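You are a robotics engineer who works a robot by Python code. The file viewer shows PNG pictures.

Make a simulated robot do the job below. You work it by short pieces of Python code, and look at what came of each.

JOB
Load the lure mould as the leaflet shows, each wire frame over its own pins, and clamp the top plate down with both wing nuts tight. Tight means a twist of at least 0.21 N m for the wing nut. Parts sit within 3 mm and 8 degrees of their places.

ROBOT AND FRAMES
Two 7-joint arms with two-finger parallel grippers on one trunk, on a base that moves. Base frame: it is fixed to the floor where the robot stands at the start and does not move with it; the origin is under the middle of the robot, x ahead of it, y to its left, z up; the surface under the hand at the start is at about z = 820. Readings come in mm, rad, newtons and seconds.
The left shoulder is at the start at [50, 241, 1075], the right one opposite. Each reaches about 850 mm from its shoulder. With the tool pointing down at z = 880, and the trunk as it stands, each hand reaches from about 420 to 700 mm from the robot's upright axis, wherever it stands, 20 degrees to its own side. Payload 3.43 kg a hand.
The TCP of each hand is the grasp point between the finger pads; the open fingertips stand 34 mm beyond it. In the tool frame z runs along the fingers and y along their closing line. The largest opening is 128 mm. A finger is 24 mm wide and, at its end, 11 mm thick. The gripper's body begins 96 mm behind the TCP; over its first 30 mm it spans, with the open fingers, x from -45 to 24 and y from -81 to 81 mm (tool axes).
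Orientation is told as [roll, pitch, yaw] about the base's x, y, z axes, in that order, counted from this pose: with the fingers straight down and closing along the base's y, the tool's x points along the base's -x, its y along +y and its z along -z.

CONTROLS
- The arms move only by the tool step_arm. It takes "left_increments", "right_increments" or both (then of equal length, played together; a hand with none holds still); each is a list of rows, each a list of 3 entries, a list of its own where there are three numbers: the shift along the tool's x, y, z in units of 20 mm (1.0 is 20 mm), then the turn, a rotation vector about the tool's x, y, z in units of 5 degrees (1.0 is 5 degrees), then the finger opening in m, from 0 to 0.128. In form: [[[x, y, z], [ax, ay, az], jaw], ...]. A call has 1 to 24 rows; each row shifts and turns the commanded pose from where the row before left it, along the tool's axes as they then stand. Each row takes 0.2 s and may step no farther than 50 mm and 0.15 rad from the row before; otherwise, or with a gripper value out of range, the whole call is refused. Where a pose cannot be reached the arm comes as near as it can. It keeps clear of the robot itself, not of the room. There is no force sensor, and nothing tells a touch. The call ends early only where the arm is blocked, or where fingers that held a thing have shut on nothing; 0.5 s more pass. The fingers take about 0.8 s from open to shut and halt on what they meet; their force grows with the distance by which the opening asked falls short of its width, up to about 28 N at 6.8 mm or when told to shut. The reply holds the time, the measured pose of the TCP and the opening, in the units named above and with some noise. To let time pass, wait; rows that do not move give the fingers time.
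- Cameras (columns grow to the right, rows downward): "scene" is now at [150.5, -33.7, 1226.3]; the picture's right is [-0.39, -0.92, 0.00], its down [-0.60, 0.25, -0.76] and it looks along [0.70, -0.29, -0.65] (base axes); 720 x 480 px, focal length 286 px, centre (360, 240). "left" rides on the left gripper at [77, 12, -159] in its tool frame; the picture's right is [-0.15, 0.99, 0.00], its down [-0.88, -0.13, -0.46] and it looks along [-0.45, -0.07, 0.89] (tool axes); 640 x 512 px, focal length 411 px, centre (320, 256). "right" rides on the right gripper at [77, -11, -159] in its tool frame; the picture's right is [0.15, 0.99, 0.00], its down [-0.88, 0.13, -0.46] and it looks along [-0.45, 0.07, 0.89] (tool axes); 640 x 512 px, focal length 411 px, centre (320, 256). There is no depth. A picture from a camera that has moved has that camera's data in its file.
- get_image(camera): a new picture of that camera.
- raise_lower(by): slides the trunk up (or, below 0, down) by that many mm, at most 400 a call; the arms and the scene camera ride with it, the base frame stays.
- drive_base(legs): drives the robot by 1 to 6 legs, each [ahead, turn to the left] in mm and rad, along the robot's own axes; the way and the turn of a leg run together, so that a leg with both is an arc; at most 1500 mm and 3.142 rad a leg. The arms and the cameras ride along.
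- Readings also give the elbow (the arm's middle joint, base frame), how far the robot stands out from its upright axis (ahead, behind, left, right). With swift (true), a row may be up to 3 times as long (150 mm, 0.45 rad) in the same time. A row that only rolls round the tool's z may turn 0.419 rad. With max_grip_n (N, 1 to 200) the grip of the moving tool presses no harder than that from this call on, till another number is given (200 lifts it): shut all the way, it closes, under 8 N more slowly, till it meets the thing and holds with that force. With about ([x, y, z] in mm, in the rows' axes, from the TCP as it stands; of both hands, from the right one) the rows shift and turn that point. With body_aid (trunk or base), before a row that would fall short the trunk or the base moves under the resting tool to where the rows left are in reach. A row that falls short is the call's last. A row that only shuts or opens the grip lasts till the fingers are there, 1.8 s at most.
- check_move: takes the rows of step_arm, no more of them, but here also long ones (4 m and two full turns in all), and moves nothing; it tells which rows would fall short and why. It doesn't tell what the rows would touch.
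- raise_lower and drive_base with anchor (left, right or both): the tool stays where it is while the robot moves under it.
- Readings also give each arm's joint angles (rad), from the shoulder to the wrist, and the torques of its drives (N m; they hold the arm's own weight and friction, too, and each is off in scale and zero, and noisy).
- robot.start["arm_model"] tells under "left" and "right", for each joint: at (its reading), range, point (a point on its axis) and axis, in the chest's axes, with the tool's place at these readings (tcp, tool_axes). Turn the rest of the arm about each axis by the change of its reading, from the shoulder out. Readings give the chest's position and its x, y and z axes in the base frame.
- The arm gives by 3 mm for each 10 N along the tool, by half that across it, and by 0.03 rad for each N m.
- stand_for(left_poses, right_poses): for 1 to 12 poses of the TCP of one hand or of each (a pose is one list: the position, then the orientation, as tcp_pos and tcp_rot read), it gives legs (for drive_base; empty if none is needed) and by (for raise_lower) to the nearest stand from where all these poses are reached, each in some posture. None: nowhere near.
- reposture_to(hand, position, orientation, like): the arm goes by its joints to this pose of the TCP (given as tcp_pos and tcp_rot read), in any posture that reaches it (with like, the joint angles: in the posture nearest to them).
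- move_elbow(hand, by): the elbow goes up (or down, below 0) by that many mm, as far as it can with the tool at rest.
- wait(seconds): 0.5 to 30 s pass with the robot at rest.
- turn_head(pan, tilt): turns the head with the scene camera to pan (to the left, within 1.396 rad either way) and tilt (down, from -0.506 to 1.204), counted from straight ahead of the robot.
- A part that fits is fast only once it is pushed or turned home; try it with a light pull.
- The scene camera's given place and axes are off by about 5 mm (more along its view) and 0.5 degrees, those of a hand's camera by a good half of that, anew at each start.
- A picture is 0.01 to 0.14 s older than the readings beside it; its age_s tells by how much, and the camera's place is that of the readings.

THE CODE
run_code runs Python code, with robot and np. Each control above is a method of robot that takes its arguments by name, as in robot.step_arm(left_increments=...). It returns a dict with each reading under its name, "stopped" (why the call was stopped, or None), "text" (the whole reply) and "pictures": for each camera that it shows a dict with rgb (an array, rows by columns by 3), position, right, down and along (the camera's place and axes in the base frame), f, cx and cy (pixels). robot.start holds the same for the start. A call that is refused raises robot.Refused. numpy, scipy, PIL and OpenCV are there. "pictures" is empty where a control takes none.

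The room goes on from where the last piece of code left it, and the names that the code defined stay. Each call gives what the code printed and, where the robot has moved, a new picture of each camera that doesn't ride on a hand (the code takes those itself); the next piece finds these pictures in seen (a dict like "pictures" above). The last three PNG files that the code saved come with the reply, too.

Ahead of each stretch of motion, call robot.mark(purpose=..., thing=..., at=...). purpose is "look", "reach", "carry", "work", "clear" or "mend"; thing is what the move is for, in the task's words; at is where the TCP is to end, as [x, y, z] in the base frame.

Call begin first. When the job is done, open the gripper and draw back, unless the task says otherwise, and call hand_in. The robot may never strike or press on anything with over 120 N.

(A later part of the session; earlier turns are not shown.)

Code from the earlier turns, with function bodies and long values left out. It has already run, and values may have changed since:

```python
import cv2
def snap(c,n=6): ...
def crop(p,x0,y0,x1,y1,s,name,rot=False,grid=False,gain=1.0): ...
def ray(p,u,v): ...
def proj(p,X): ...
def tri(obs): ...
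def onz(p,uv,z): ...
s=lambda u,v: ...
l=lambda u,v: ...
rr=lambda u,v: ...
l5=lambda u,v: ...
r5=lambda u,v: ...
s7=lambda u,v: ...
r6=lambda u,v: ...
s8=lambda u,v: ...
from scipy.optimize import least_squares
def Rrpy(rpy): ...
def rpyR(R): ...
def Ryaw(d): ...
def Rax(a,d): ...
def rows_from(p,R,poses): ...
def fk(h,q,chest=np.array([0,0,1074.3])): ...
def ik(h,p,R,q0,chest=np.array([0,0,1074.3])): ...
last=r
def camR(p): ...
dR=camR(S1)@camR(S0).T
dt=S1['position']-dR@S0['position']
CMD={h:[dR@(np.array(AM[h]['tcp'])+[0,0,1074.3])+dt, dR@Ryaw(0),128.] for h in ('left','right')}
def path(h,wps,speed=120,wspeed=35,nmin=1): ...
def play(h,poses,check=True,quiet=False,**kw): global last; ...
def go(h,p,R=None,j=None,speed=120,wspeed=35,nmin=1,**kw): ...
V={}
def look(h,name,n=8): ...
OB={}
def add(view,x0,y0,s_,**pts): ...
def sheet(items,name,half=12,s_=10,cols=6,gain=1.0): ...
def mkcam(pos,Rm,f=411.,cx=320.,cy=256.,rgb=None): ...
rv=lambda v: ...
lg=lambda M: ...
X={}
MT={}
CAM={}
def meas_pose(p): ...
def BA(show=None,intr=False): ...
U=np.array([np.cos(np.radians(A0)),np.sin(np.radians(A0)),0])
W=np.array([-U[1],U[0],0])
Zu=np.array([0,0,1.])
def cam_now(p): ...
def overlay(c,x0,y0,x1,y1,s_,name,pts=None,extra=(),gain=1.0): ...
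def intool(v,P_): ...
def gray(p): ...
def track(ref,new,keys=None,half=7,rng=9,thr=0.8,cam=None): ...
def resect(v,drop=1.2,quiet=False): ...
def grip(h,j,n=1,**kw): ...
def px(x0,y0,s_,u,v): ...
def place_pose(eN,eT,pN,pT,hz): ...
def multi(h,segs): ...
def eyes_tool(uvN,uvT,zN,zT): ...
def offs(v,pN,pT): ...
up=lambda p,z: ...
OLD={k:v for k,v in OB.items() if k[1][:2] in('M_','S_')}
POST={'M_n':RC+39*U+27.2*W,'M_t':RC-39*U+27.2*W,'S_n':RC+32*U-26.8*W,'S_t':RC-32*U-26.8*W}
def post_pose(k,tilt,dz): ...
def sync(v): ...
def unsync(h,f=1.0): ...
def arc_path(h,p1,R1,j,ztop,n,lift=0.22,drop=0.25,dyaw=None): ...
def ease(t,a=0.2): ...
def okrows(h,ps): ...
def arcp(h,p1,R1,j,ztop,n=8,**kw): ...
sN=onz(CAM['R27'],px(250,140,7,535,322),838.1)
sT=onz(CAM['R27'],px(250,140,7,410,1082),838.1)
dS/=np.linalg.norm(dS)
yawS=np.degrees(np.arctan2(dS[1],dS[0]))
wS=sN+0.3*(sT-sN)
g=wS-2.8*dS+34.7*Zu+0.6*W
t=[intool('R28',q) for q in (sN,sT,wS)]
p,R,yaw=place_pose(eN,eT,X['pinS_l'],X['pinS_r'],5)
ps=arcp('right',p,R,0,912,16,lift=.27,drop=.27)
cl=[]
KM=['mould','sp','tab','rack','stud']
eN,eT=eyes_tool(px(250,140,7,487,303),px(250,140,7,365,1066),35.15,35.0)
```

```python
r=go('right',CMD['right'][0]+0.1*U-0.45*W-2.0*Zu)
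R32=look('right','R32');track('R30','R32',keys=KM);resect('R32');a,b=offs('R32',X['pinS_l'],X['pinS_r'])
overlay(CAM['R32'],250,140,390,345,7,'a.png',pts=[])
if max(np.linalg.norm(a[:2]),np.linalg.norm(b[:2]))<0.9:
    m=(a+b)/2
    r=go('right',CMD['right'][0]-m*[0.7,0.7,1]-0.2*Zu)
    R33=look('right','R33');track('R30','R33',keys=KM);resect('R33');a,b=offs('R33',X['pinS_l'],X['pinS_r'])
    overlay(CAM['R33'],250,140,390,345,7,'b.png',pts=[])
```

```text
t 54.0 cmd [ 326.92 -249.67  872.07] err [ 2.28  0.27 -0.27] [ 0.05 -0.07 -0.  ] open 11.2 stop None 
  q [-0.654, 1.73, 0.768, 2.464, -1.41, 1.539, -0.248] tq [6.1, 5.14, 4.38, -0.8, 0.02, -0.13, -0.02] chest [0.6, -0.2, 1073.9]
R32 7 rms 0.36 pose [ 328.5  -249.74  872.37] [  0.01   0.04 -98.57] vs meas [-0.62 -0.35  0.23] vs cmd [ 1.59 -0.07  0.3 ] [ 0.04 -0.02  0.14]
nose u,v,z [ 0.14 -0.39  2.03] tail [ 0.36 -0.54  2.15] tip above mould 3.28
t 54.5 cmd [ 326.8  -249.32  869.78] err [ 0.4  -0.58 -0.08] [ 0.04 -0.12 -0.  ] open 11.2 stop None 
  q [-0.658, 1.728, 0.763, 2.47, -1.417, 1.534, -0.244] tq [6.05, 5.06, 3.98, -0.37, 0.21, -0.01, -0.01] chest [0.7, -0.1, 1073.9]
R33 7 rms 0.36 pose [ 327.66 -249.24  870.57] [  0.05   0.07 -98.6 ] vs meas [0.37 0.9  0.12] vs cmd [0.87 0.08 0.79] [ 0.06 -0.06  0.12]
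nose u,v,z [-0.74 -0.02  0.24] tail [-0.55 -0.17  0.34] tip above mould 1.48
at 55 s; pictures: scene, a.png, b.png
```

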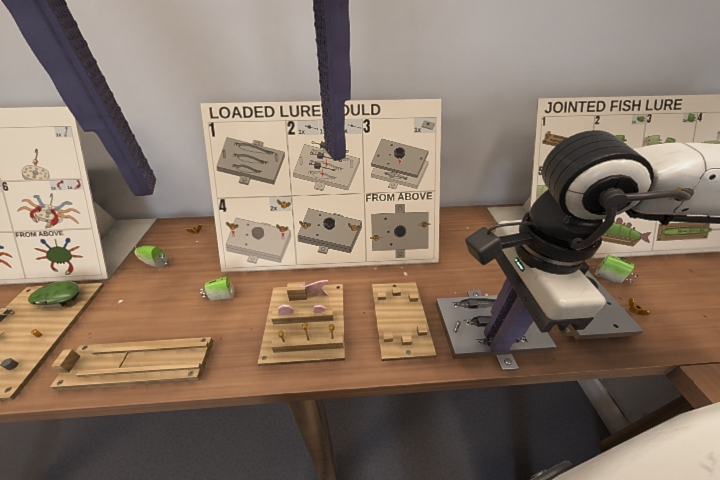

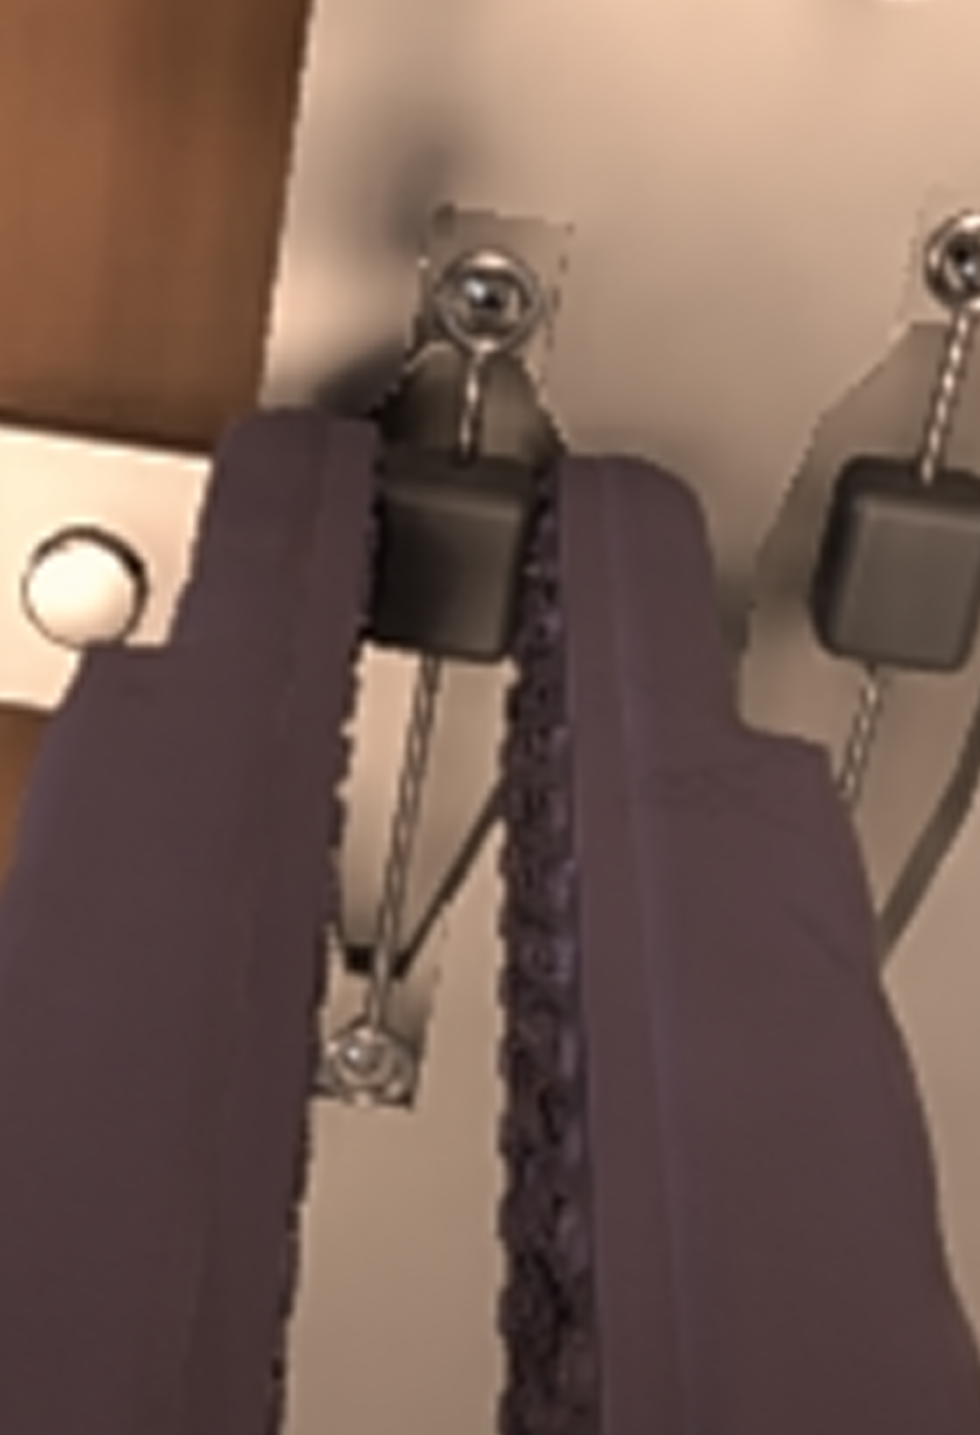

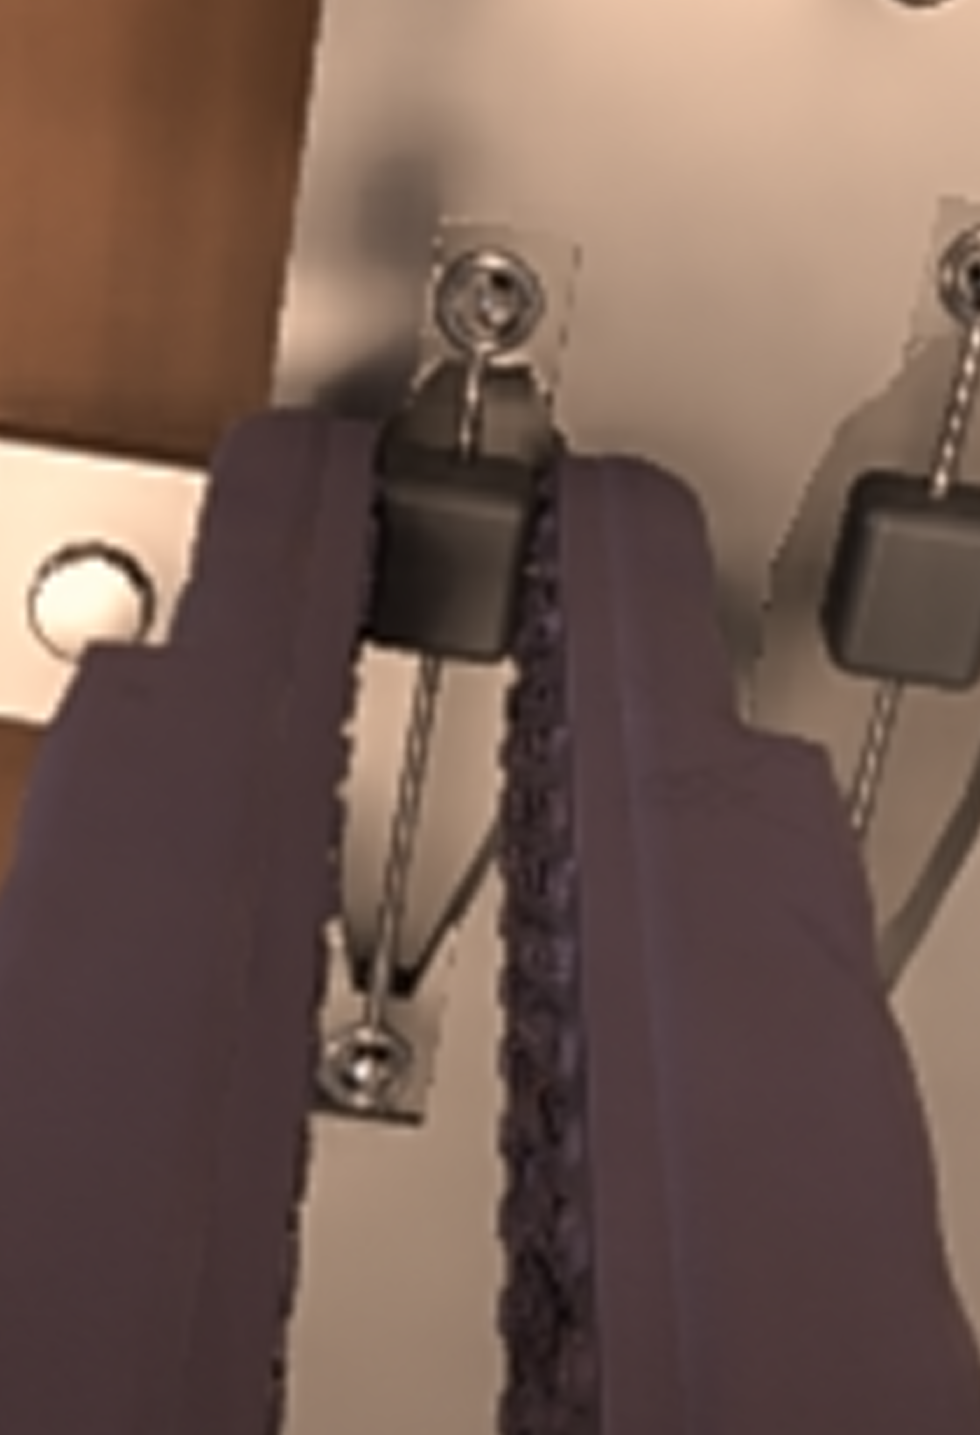

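```python
robot.mark(purpose='clear',thing='short wire frame',at=list(CMD['right'][0]+[0,0,30]))
r=grip('right',20)
R34=look('right','R34');track('R30','R34',keys=KM);resect('R34')
overlay(CAM['R34'],250,140,490,345,6,'a.png',pts=[])
print({k:X[k] for k in X if k[:2]=='tp' or k[:3] in('kno','nut')})
kn=X['knob_top'].copy()
robot.mark(purpose='reach',thing='top plate',at=[kn[0],kn[1],891])
ps=arcp('right',up(kn,918),Ryaw(-9),56,924,14,lift=.25,drop=.1)
ps=[(p,R,20 if i<2 else j) for i,(p,R,j) in enumerate(ps)]
r=play('right',ps)
R35=look('right','R35');overlay(cam_now(R35),0,0,640,400,2.5,'b.png')
```

```text
t 55.3 cmd [ 326.8  -249.32  869.78] err [ 0.5  -0.48 -0.18] [ 0.05 -0.07 -0.  ] open 20.4 stop None 
  q [-0.66, 1.73, 0.763, 2.47, -1.417, 1.532, -0.244] tq [5.81, 6.04, 3.64, -0.57, 0.19, -0.07, -0.05] chest [0.6, 0.0, 1073.9]
R34 6 rms 0.20 pose [ 327.67 -249.16  870.39] [  0.05   0.08 -98.64] vs meas [0.29 0.89 0.09] vs cmd [0.88 0.16 0.61] [ 0.07 -0.06  0.08]
{'tp_hole_near': array([ 304.11, -431.84,  848.43]), 'tp_hole_far': array([ 434.73, -422.4 ,  848.42]), 'tp_g1': array([ 337.43, -387.9 ,  848.43]), 'tp_g2': array([ 338.88, -423.36,  848.43]), 'tp_g3': array([ 340.46, -457.81,  848.43]), 'tp_nl': array([ 303.01, -368.16,  848.44]), 'tp_nr': array([ 288.  , -464.35,  848.42]), 'tp_fl': array([ 450.33, -391.46,  848.43]), 'tp_fr': array([ 435.19, -487.99,  848.44]), 'knob_top': array([ 370.39, -427.98,  872.59]), 'nutR_top': array([ 331.72, -519.44,  831.15])}
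t 59.0 cmd [ 370.39 -427.98  918.  ] err [ 0.31 -0.42  0.3 ] [ 0.26  0.19 -0.05] open 56.1 stop None 
  q [-0.705, 1.347, 1.114, 2.033, -1.546, 2.0, -2.519] tq [5.24, 7.7, 5.35, 0.45, -0.05, -0.05, 0.0] chest [0.2, -0.9, 1074.4]
at 59 s; pictures: scene, a.png, b.png
```

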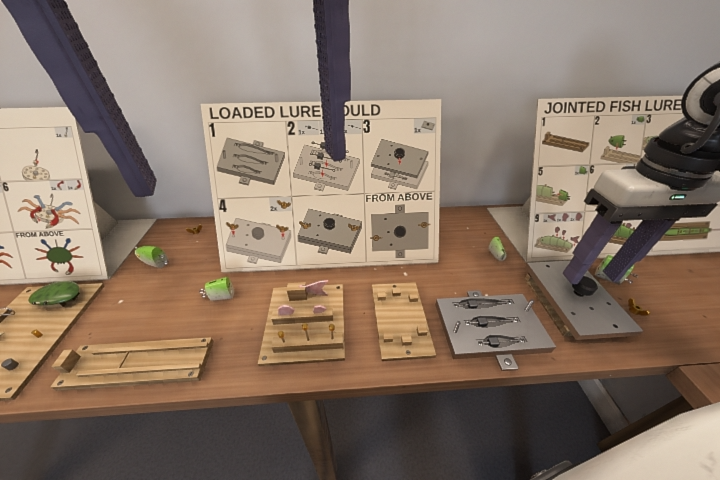

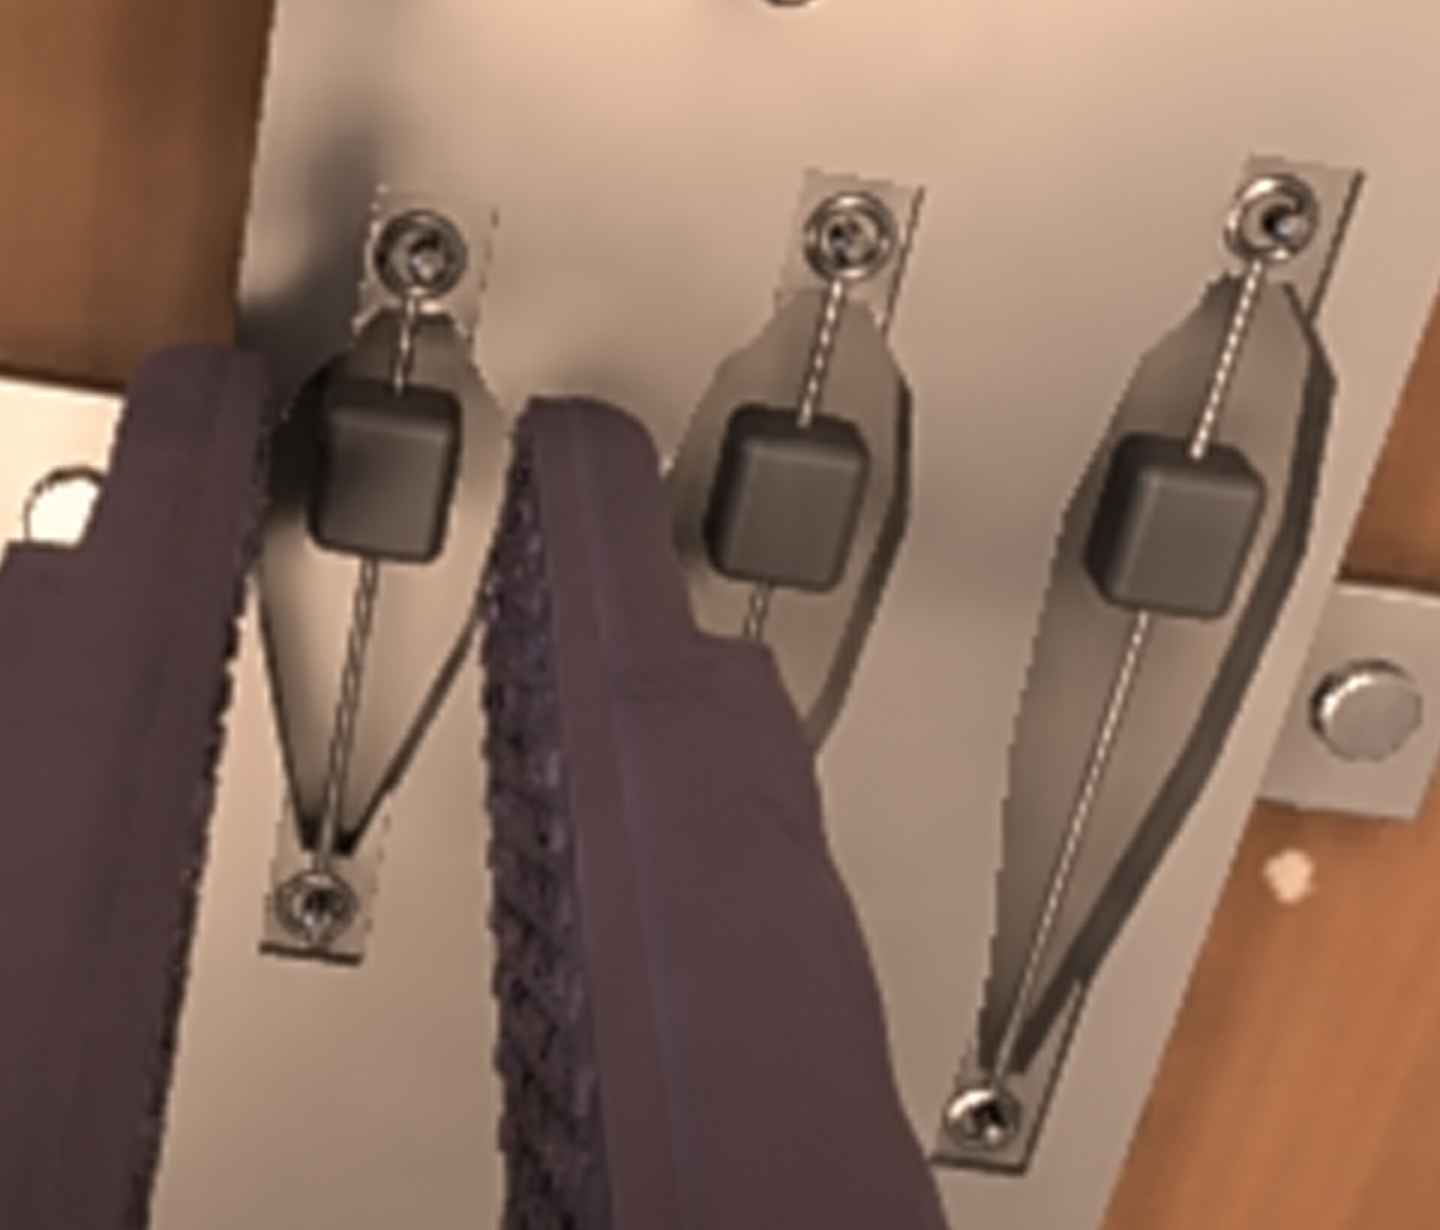

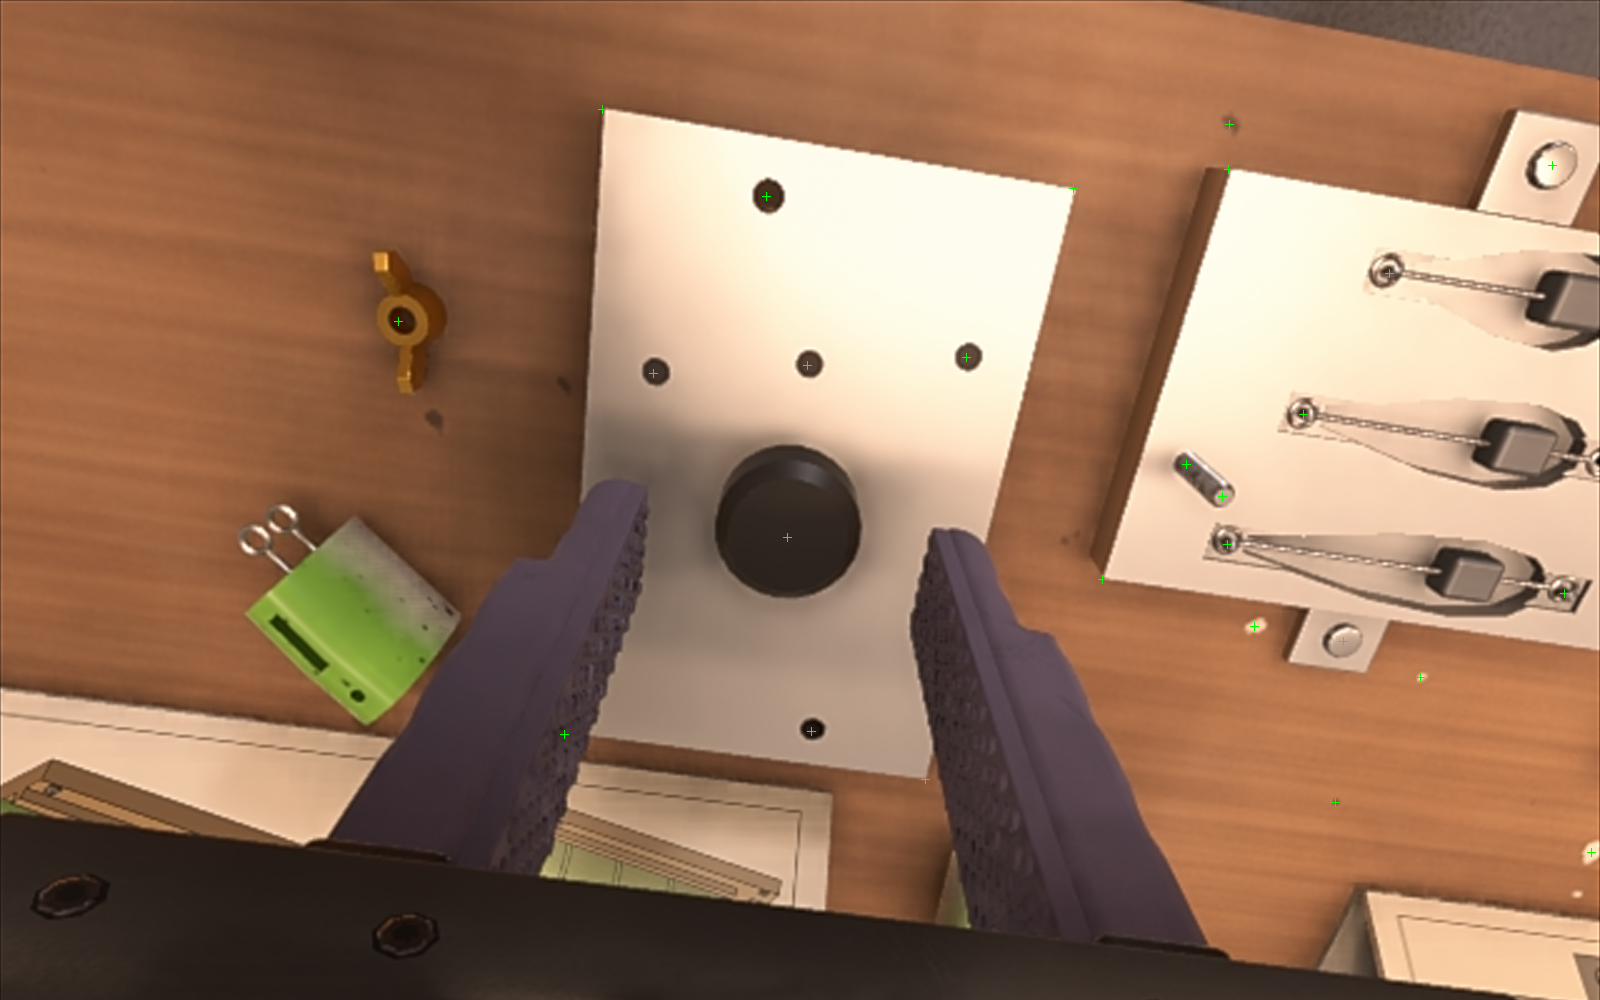

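```python
def blob(p,uv,rad,dark=True):
    g=gray(p);uv=np.array(uv,float)
    for it in range(3):
        S=4;n=int(rad*S);gx,gy=np.meshgrid(np.arange(-n,n+1)/S,np.arange(-n,n+1)/S)
        I=cv2.remap(g,(uv[0]+gx-.5).astype(np.float32),(uv[1]+gy-.5).astype(np.float32),cv2.INTER_LINEAR)
        rr_=np.hypot(gx,gy);bg=np.median(I[(rr_>rad-1.2)&(rr_<=rad)]);fg=np.median(I[rr_<1.2])
        m=((I-bg)/(fg-bg)>0.5)&(rr_<=rad);uv=uv+[gx[m].mean(),gy[m].mean()]
    return uv,np.sqrt(m.sum()/S/S/np.pi)
add('R35',0,0,2.5,tp_nr=(604,108),tp_nl=(1075,189),tp_fl=(926,778),mould_nr=(1229,169),mould_fr=(1103,578),tab_near=(1553.5,165),tab_far=(1344,640.5),stud_r_top=(1223.5,496),knob_top=(788,536),nutR_top=(401,320.5),sp3=(1230.5,124),sp1=(1255,626),sp2=(1421,677),sp4=(1336,801))
for k,uv in dict(tp_hole_near=(768,195),tp_hole_far=(812,729),tp_g1=(968,357),tp_g2=(809,364),tp_g3=(656,371)).items():
    OB[('R35',k)],rad=blob(R35,np.array(uv)/2.5,10);d=X[k]-cam_now(R35)['position'];print(k,OB[('R35',k)],rad,2*rad*(d@cam_now(R35)['along'])/411)
    for v in ('R0','R1','R2'):
        q=proj(CAM[v],X[k])
        if q.min()>9: OB[(v,k)]=blob(V[v],q,8 if v=='R2' else 6)[0]
add('R35',0,0,2.5,sp6=(434.5,420.5),sp7=(564,384))
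add('R0',150,80,6,sp6=(307,413),sp7=(495,395));add('R1',0,0,2,sp6=(296,88),nutR_top=(297.5,29))
keep={'L0','R0','R1','R2','R3','R4','R7','R12','S0','R35','R21','R25','R17','R10','R30'}
for k in [k for k in OB if k[0] not in keep]: OLD[k]=OB.pop(k)
BA(show=['tp','kno','nut','stud','mould','sp'])
crop(R35,130,85,200,175,14,'a.png');crop(snap('scene'),520,250,670,350,9,'b.png')
print(last['right_elbow'])
```

```text
tp_hole_near [307.49  78.42] 6.544659965162921 6.801155795209803
tp_hole_far [325.1  291.66] 4.473671209846097 5.930431538005667
tp_g1 [387.43 142.8 ] 5.431698406176479 6.040466895227584
tp_g2 [323.89 145.71] 5.378327891357311 5.999207452969071
tp_g3 [262.36 148.78] 5.437189593836099 6.084188805549244
cost 225.28760790496136 475 mount [ 4.14  2.81 -3.2   0.55  0.47 -1.19  0.94  1.93  0.33 -0.59 -0.24  0.91  0.28  0.77 -0.06  0.02] 
 sd [0.21 0.2  0.44 0.15 0.16 0.18 0.44 0.44 0.5  0.36 0.38 0.24 0.07 0.11 0.29 0.1 ]
L0 d [-0.06 -0.07  0.2  -0.06 -0.01  0.08] rms 0.21 stud_r_top [-0.57  0.65]
R0 d [ 0.23  0.09 -0.11 -0.02 -0.04  0.1 ] rms 0.20 stud_r_top [0.04 0.73]
R1 d [-0.57  0.02 -0.05 -0.14  0.27 -0.06] rms 0.18 nutR_top [-0.56 -0.38]
R10 d [-0.05 -0.38  0.03  0.13 -0.16  0.08] rms 0.16 mould_fr [-0.38 -0.08] vs cmd [-0.18  0.12  0.67] [-0.07  0.06  0.  ]
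R12 d [-0.39 -0.06  0.16 -0.12  0.09 -0.08] rms 0.19 rack_nl [-0.31 -0.08] vs cmd [ 0.37 -0.64 -1.95] [-0.02 -0.06  0.13]
R17 d [-0.09 -0.41 -0.09 -0.07  0.02 -0.19] rms 0.10 mould_fl [-0.16  0.05] vs cmd [-0.31 -0.5  -1.13] [-0.05 -0.05  0.26]
R2 d [ 0.16  0.34 -1.17 -0.03  0.06  0.11] rms 0.17 mould_nl [-0.61  0.24] vs cmd [-0.68 -0.54 -1.4 ] [-0.01  0.13  0.25]
R21 d [-0.25 -0.24  0.41 -0.11  0.19 -0.01] rms 0.14 mould_nl [-0.29 -0.34] vs cmd [ 0.5  -0.09 -0.11] [0.24 0.22 0.05]
R25 d [ 0.69  0.28 -0.05  0.01  0.03 -0.15] rms 0.12 rack_fr [ 0.01 -0.21] vs cmd [ 0.99  0.23 -0.64] [-0.21 -0.05  0.28]
R3 d [ 0.21  0.42  0.37  0.03 -0.23 -0.11] rms 0.20 stud_l_top [ 0.25 -0.47] vs cmd [-0.31  0.13  0.05] [ 0.04 -0.26  0.07]
R30 d [-0.01  0.48 -0.03 -0.    0.05 -0.05] rms 0.16 mould_nl [-0.23 -0.34] vs cmd [ 1.91 -0.12 -0.73] [ 0.04  0.03 -0.22]
R35 d [ 0.18 -0.32  0.21 -0.07  0.02  0.19] rms 0.12 tp_hole_far [0.07 0.29] vs cmd [ 0.75 -1.23  0.57] [0.22 0.21 0.  ]
R4 d [-0.33  0.01 -0.2   0.24 -0.06 -0.1 ] rms 0.17 pinL_l [-0.5   0.16] vs cmd [1.47 0.03 1.16] [0.21 0.19 0.21]
R7 d [ 0.3  -0.12 -0.04 -0.01 -0.01  0.1 ] rms 0.10 mould_nl [-0.05 -0.26] vs cmd [-0.53  0.42  2.63] [ 0.    0.07 -0.07]
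S0 d [-0.1   0.89 -0.6   0.37 -0.6  -1.26] rms 0.20 tp_nl [-0.58  0.05]
mould_nr [ 300.11 -331.53  835.39] [0.19 0.21 0.47]
mould_nl [ 323.78 -183.3   835.4 ] [0.16 0.15 0.47]
mould_fr [ 396.92 -346.73  835.42] [0.2  0.2  0.47]
stud_l_base [ 356.48 -199.79  837.94] [0.28 0.28 0.76]
stud_l_top [ 356.48 -199.64  861.05] [0.15 0.15 0.49]
stud_r_base [ 365.83 -330.3   836.59] [0.31 0.33 0.78]
stud_r_top [ 365.87 -330.48  861.02] [0.21 0.2  0.5 ]
mould_fl [ 420.37 -198.73  835.48] [0.15 0.14 0.47]
tp_hole_near [ 304.24 -431.81  848.04] [0.26 0.26 0.54]
tp_hole_far [ 434.9  -422.45  848.03] [0.3  0.25 0.54]
tp_g1 [ 337.55 -387.78  848.05] [0.23 0.22 0.54]
tp_g2 [ 338.96 -423.27  848.04] [0.25 0.25 0.54]
tp_g3 [ 340.51 -457.85  848.04] [0.29 0.28 0.54]
tp_nl [ 303.22 -367.94  848.06] [0.24 0.25 0.54]
tp_nr [ 287.88 -464.53  848.04] [0.29 0.3  0.54]
tp_fl [ 450.58 -391.44  848.05] [0.35 0.27 0.54]
tp_fr [ 435.38 -488.06  848.05] [0.47 0.42 0.54]
knob_top [ 370.62 -428.07  872.29] [0.38 0.26 0.86]
nutR_top [ 332.1  -519.59  829.97] [0.37 0.51 1.14]
sp1 [ 418.71 -296.62  819.56] [0.19 0.19 0.49]
sp2 [ 435.59 -245.    819.54] [0.16 0.16 0.49]
sp3 [ 291.42 -326.99  819.54] [0.2  0.21 0.48]
sp4 [ 479.65 -259.73  819.56] [0.19 0.18 0.49]
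sp5 [ 499.76 -173.5   819.53] [0.19 0.18 0.49]
sp6 [ 358.84 -519.79  819.08] [0.57 0.76 2.1 ]
sp7 [ 350.41 -485.89  816.38] [1.78 1.66 7.61]
[117.7, -534.0, 1031.0]
at 59 s; pictures: a.png, b.png
```

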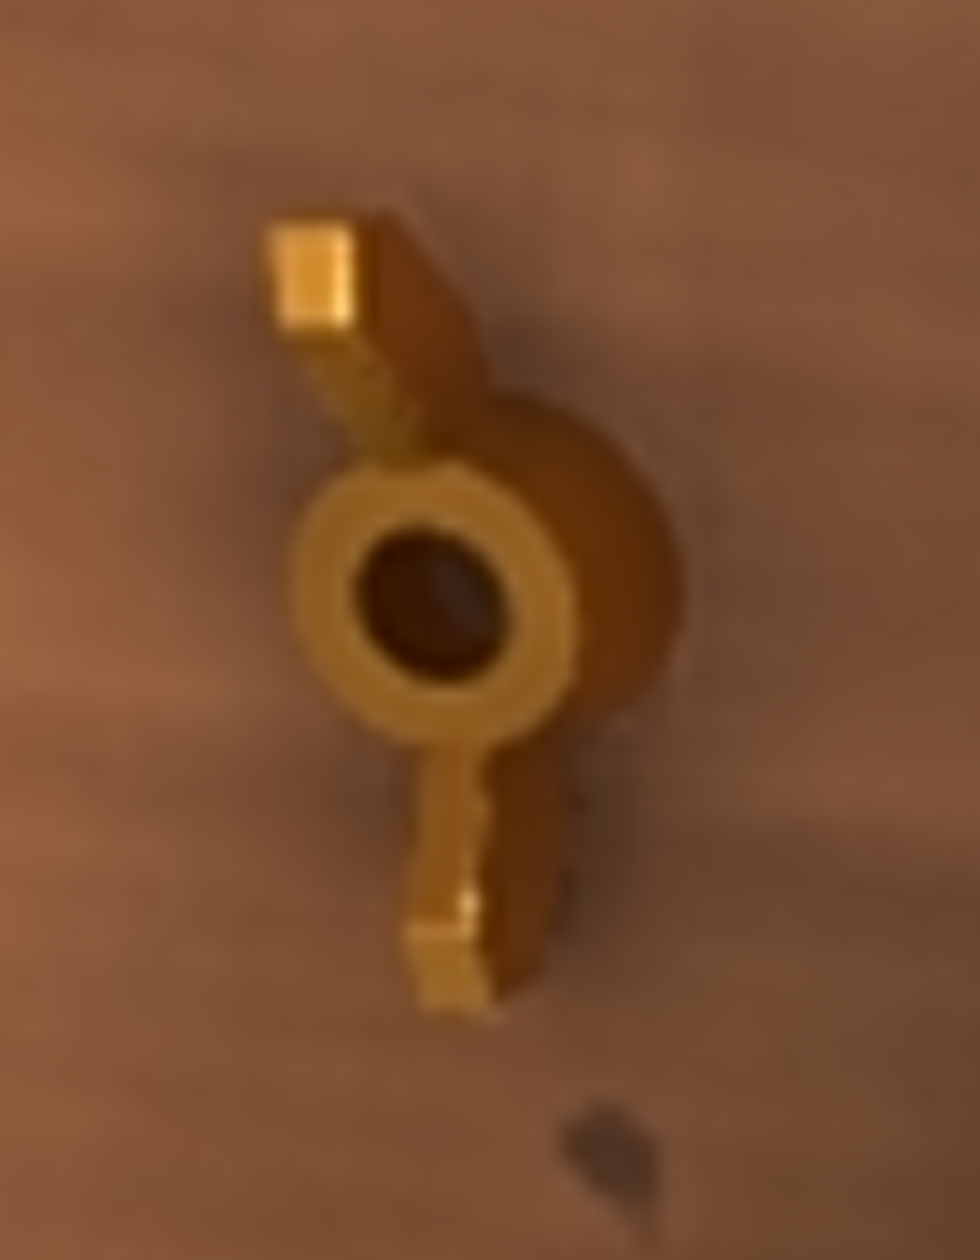

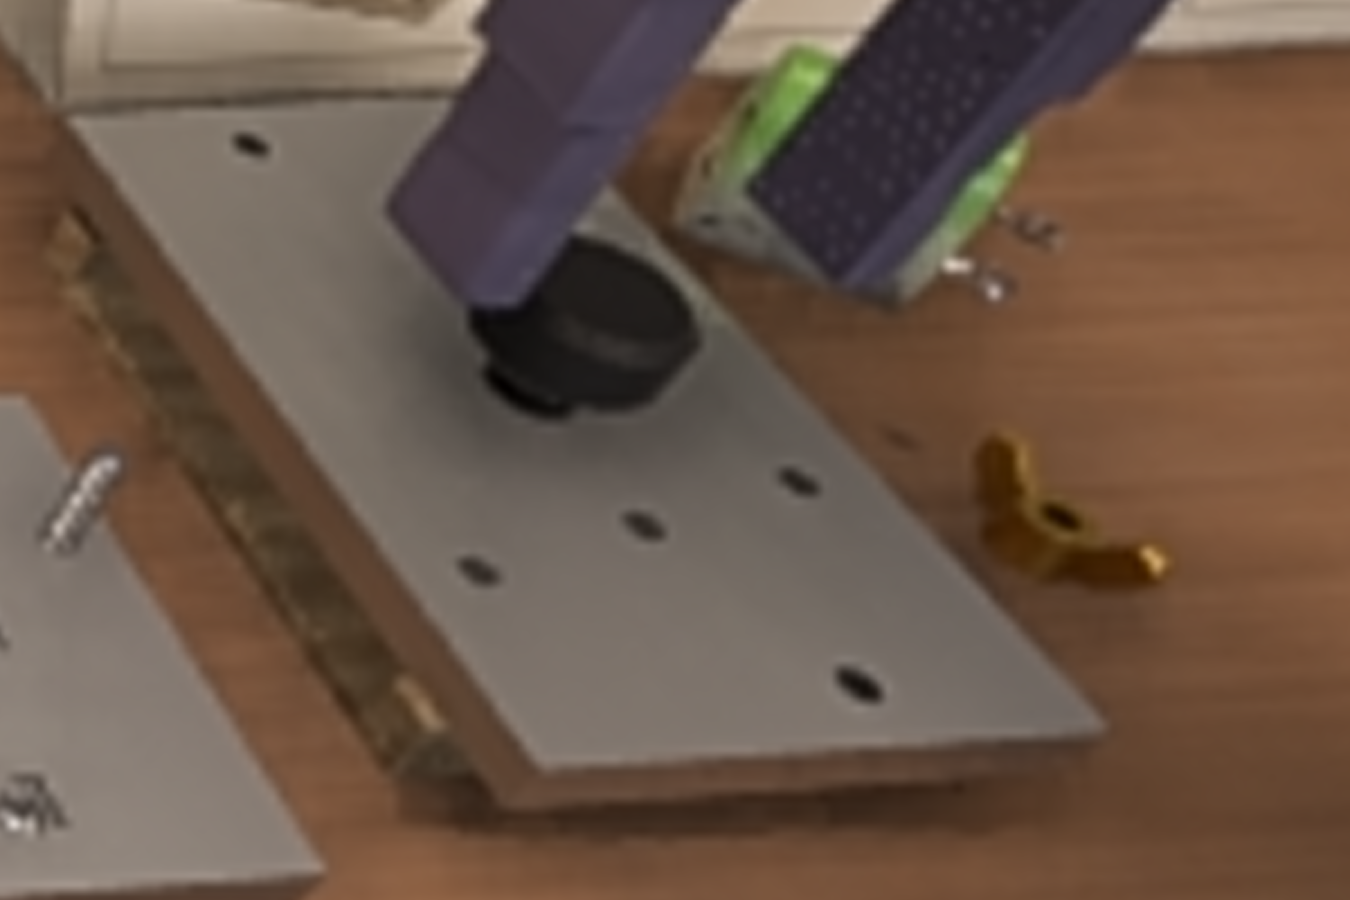

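```python
Sx=snap('scene',2)
cS=mkcam(dR@CAM['S0']['position']+dt,dR@camR(CAM['S0']),286.1,360,240)
print([( (proj(cS,X['tp_nl']-t_*Zu)-[520,250])*9).round() for t_ in (0,10,12,14)])
kn=(X['tp_hole_near']+X['tp_hole_far'])/2*0.7+0.3*X['knob_top']
g=up(kn,889.5)
robot.mark(purpose='reach',thing='top plate',at=list(g))
r=play('right',multi('right',[(g,CMD['right'][1],44,5)]))
assert np.linalg.norm(np.array(r['right_tcp_pos'])-g)<3
r=grip('right',0,max_grip_n=200)
R36=look('right','R36');track('R35','R36',keys=['mould','sp','tab','stud']);resect('R36')
overlay(CAM['R36'],0,0,640,400,2.5,'b.png',pts=[k for k in X if k[:2]=='tp'])
```

```text
[array([537., 768.]), array([507., 801.]), array([501., 808.]), array([495., 814.])]
t 60.3 cmd [ 369.89 -427.41  889.5 ] err [-0.29  0.21 -0.1 ] [0.01 0.06 0.  ] open 44.3 stop None 
  q [-0.73, 1.302, 1.056, 2.068, -1.604, 1.936, -2.529] tq [4.59, 7.64, 5.39, 0.41, 0.0, -0.1, -0.04] chest [0.3, -0.9, 1074.4]
t 61.3 cmd [ 369.89 -427.41  889.5 ] err [-0.39  0.21 -0.1 ] [-0.1   0.07  0.  ] open 31.4 stop None 
  q [-0.73, 1.302, 1.056, 2.068, -1.604, 1.936, -2.529] tq [4.67, 7.53, 5.15, 0.03, 0.02, -0.02, 0.0] chest [0.2, -0.8, 1074.4]
R36 10 rms 0.23 pose [ 369.4  -427.5   889.17] [ 0.01  0.07 -9.03] vs meas [-0.2   0.49 -0.48] vs cmd [-0.49 -0.09 -0.33] [ 0.02  0.07 -0.03]
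at 61 s; pictures: scene, b.png
```

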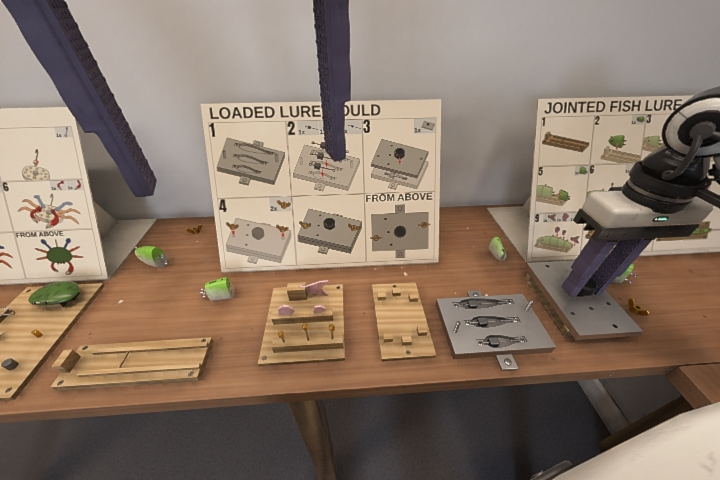

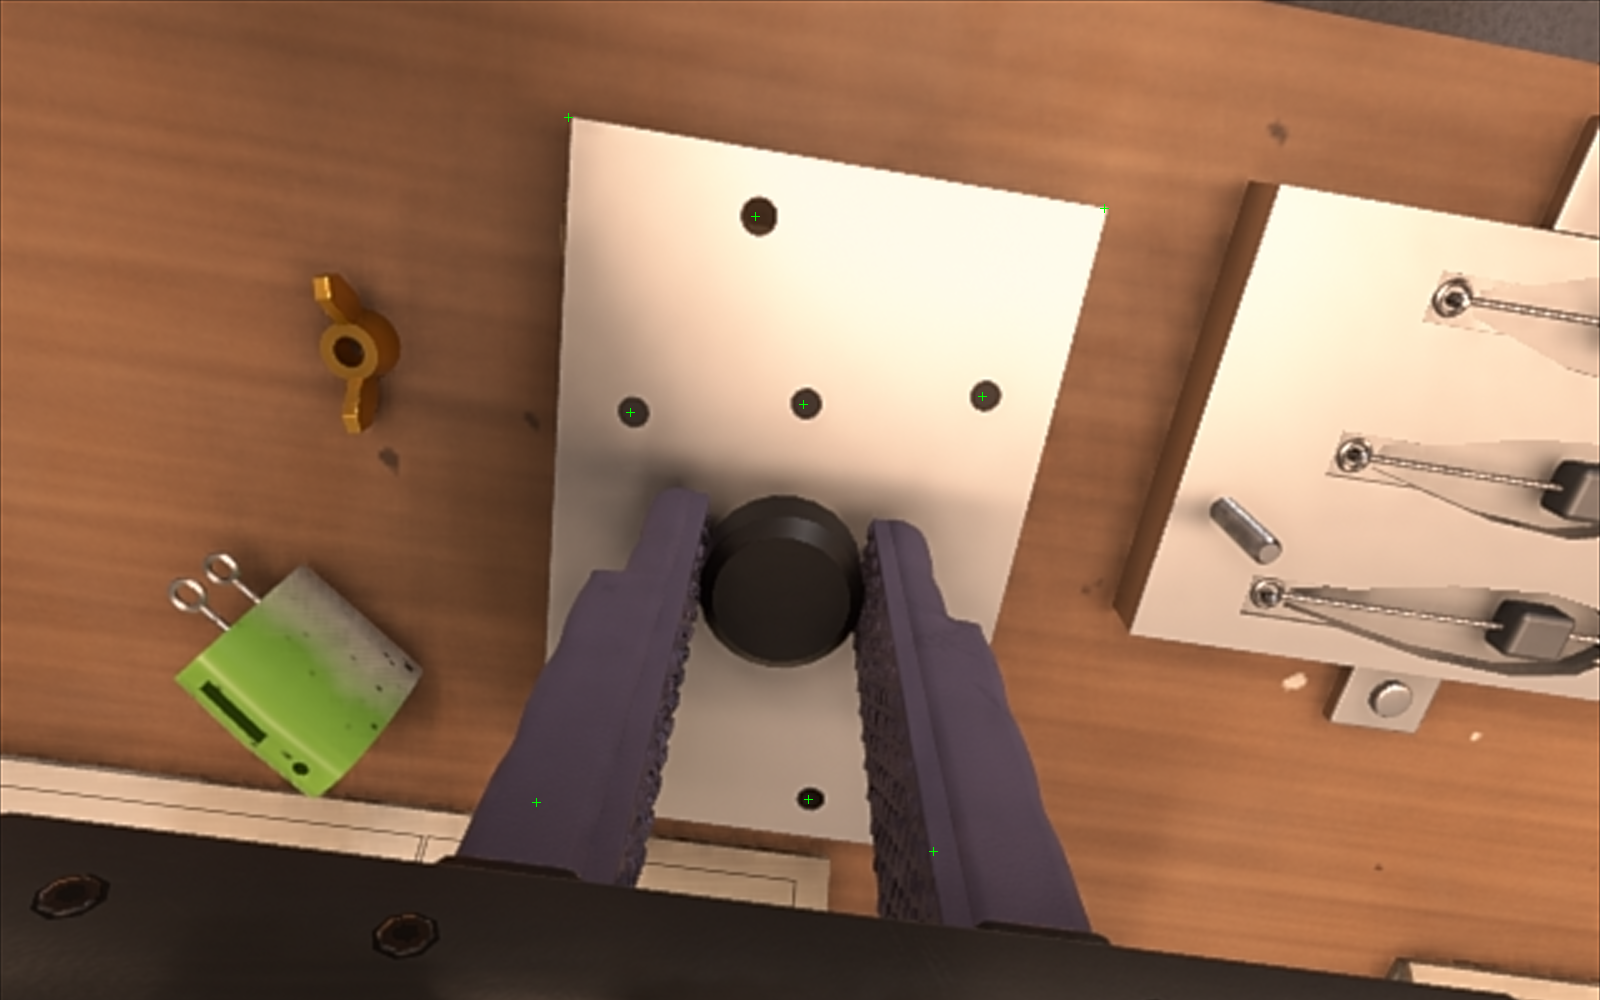

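```python
TPK=['tp_hole_near','tp_hole_far','tp_g1','tp_g2','tp_g3']
TPM={k:X[k].copy() for k in X if k[:2]=='tp'}
for k in [k for k in OB if k[1][:2]=='tp' or k[1]=='knob_top']: pass
TPT={k:intool('R36',TPM[k]) for k in TPM}
def plate_in_tool(p,quiet=False):
    ct=mkcam(*MT['right']);uv=np.array([blob(p,proj(ct,TPT[k]),11)[0] for k in TPK]);P0=np.array([TPT[k] for k in TPK]);c0=np.array([0,0,24.])
    tf=lambda x,P_:(P_-c0)@rv(x[3:]/100).T+c0+x[:3]
    s_=least_squares(lambda x:np.r_[((proj(ct,tf(x,P0))-uv)/.15).ravel(),x/[1,1,.4,.7,1.5,1.5]],np.zeros(6))
    if not quiet: print('plate shift',s_.x[:3],'deg',np.degrees(s_.x[3:]/100),'res',np.abs(s_.fun[:10]).max()*.15,uv[:2].ravel())
    return {k:tf(s_.x,TPT[k]) for k in TPT},rv(s_.x[3:]/100)
TPT,_=plate_in_tool(R36)
eN,eT=TPT['tp_hole_near']+[0,0,14],TPT['tp_hole_far']+[0,0,14];print(eN,eT)
p,R,yaw=place_pose(eN,eT,X['stud_l_top'],X['stud_r_top'],6.5);print(p,yaw)
ps=arcp('right',p,R,0,930,19,lift=.32,drop=.15)
cl=[]
for q,Q,_ in ps:
    d=[np.max(np.abs(Q.T@(X[k]-q)-[0,0,48])-[75,49,7]) for k in('stud_l_top','stud_r_top')];d2=[max(np.max(np.abs(Q.T@(X[k]-q))[:2]-[75,49]),q[2]-55.1-861) for k in('stud_l_top','stud_r_top')];cl.append(min(d2))
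print(np.array(cl));assert min(cl)>5
robot.mark(purpose='carry',thing='top plate',at=list(p-[0,0,32]))
r=play('right',ps)
R37=look('right','R37');track('R21','R37',keys=['sp','rack']);resect('R37')
T_,Q_=plate_in_tool(R37);eN,eT=T_['tp_hole_near']+Q_@[0,0,14],T_['tp_hole_far']+Q_@[0,0,14];offs('R37',X['stud_l_top'],X['stud_r_top'])
overlay(CAM['R37'],0,0,640,400,2.5,'b.png',pts=[k for k in X if k[:2] in('sp','ra','mo','ta','sc')])
```

```text
plate shift [0.07 0.6  0.09] deg [-0.17  0.21 -0.02] res 0.09053137343602204 [303.67  86.6  324.33 319.6 ]
[ 63.75 -13.86  55.1 ] [-63.81  15.93  55.35]
[ 360.16 -264.87  922.76] -99.04298702394635
[46.1  46.1  45.92 41.87 32.37 17.56 13.6  13.9  13.9  13.9  13.9  13.9  13.9  13.9  13.9  13.53 12.21 10.25  6.66]
t 65.4 cmd [ 360.16 -264.87  922.76] err [ 0.04 -1.53 -0.06] [0.12 0.04 0.38] open 31.4 stop None 
  q [-0.768, 1.738, 1.051, 2.304, -1.292, 1.689, -0.358] tq [8.03, 5.2, 6.19, -1.67, 0.1, -0.06, -0.07] chest [-0.6, 0.2, 1074.1]
R37 4 rms 0.16 pose [ 360.11 -265.85  923.5 ] [ -0.07   0.2  -98.64] vs meas [-0.2   0.3  -0.03] vs cmd [-0.05 -0.99  0.74] [0.21 0.04 0.4 ]
plate shift [-0.35 -0.12  0.74] deg [-0.42 -0.11 -0.1 ] res 0.8351333047653214 [303.17  88.07 324.25 319.66]
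nose u,v,z [-0.39 -1.42  6.62] tail [ 0.68 -0.96  6.38] tip above mould 54.09
at 65 s; pictures: scene, b.png
```

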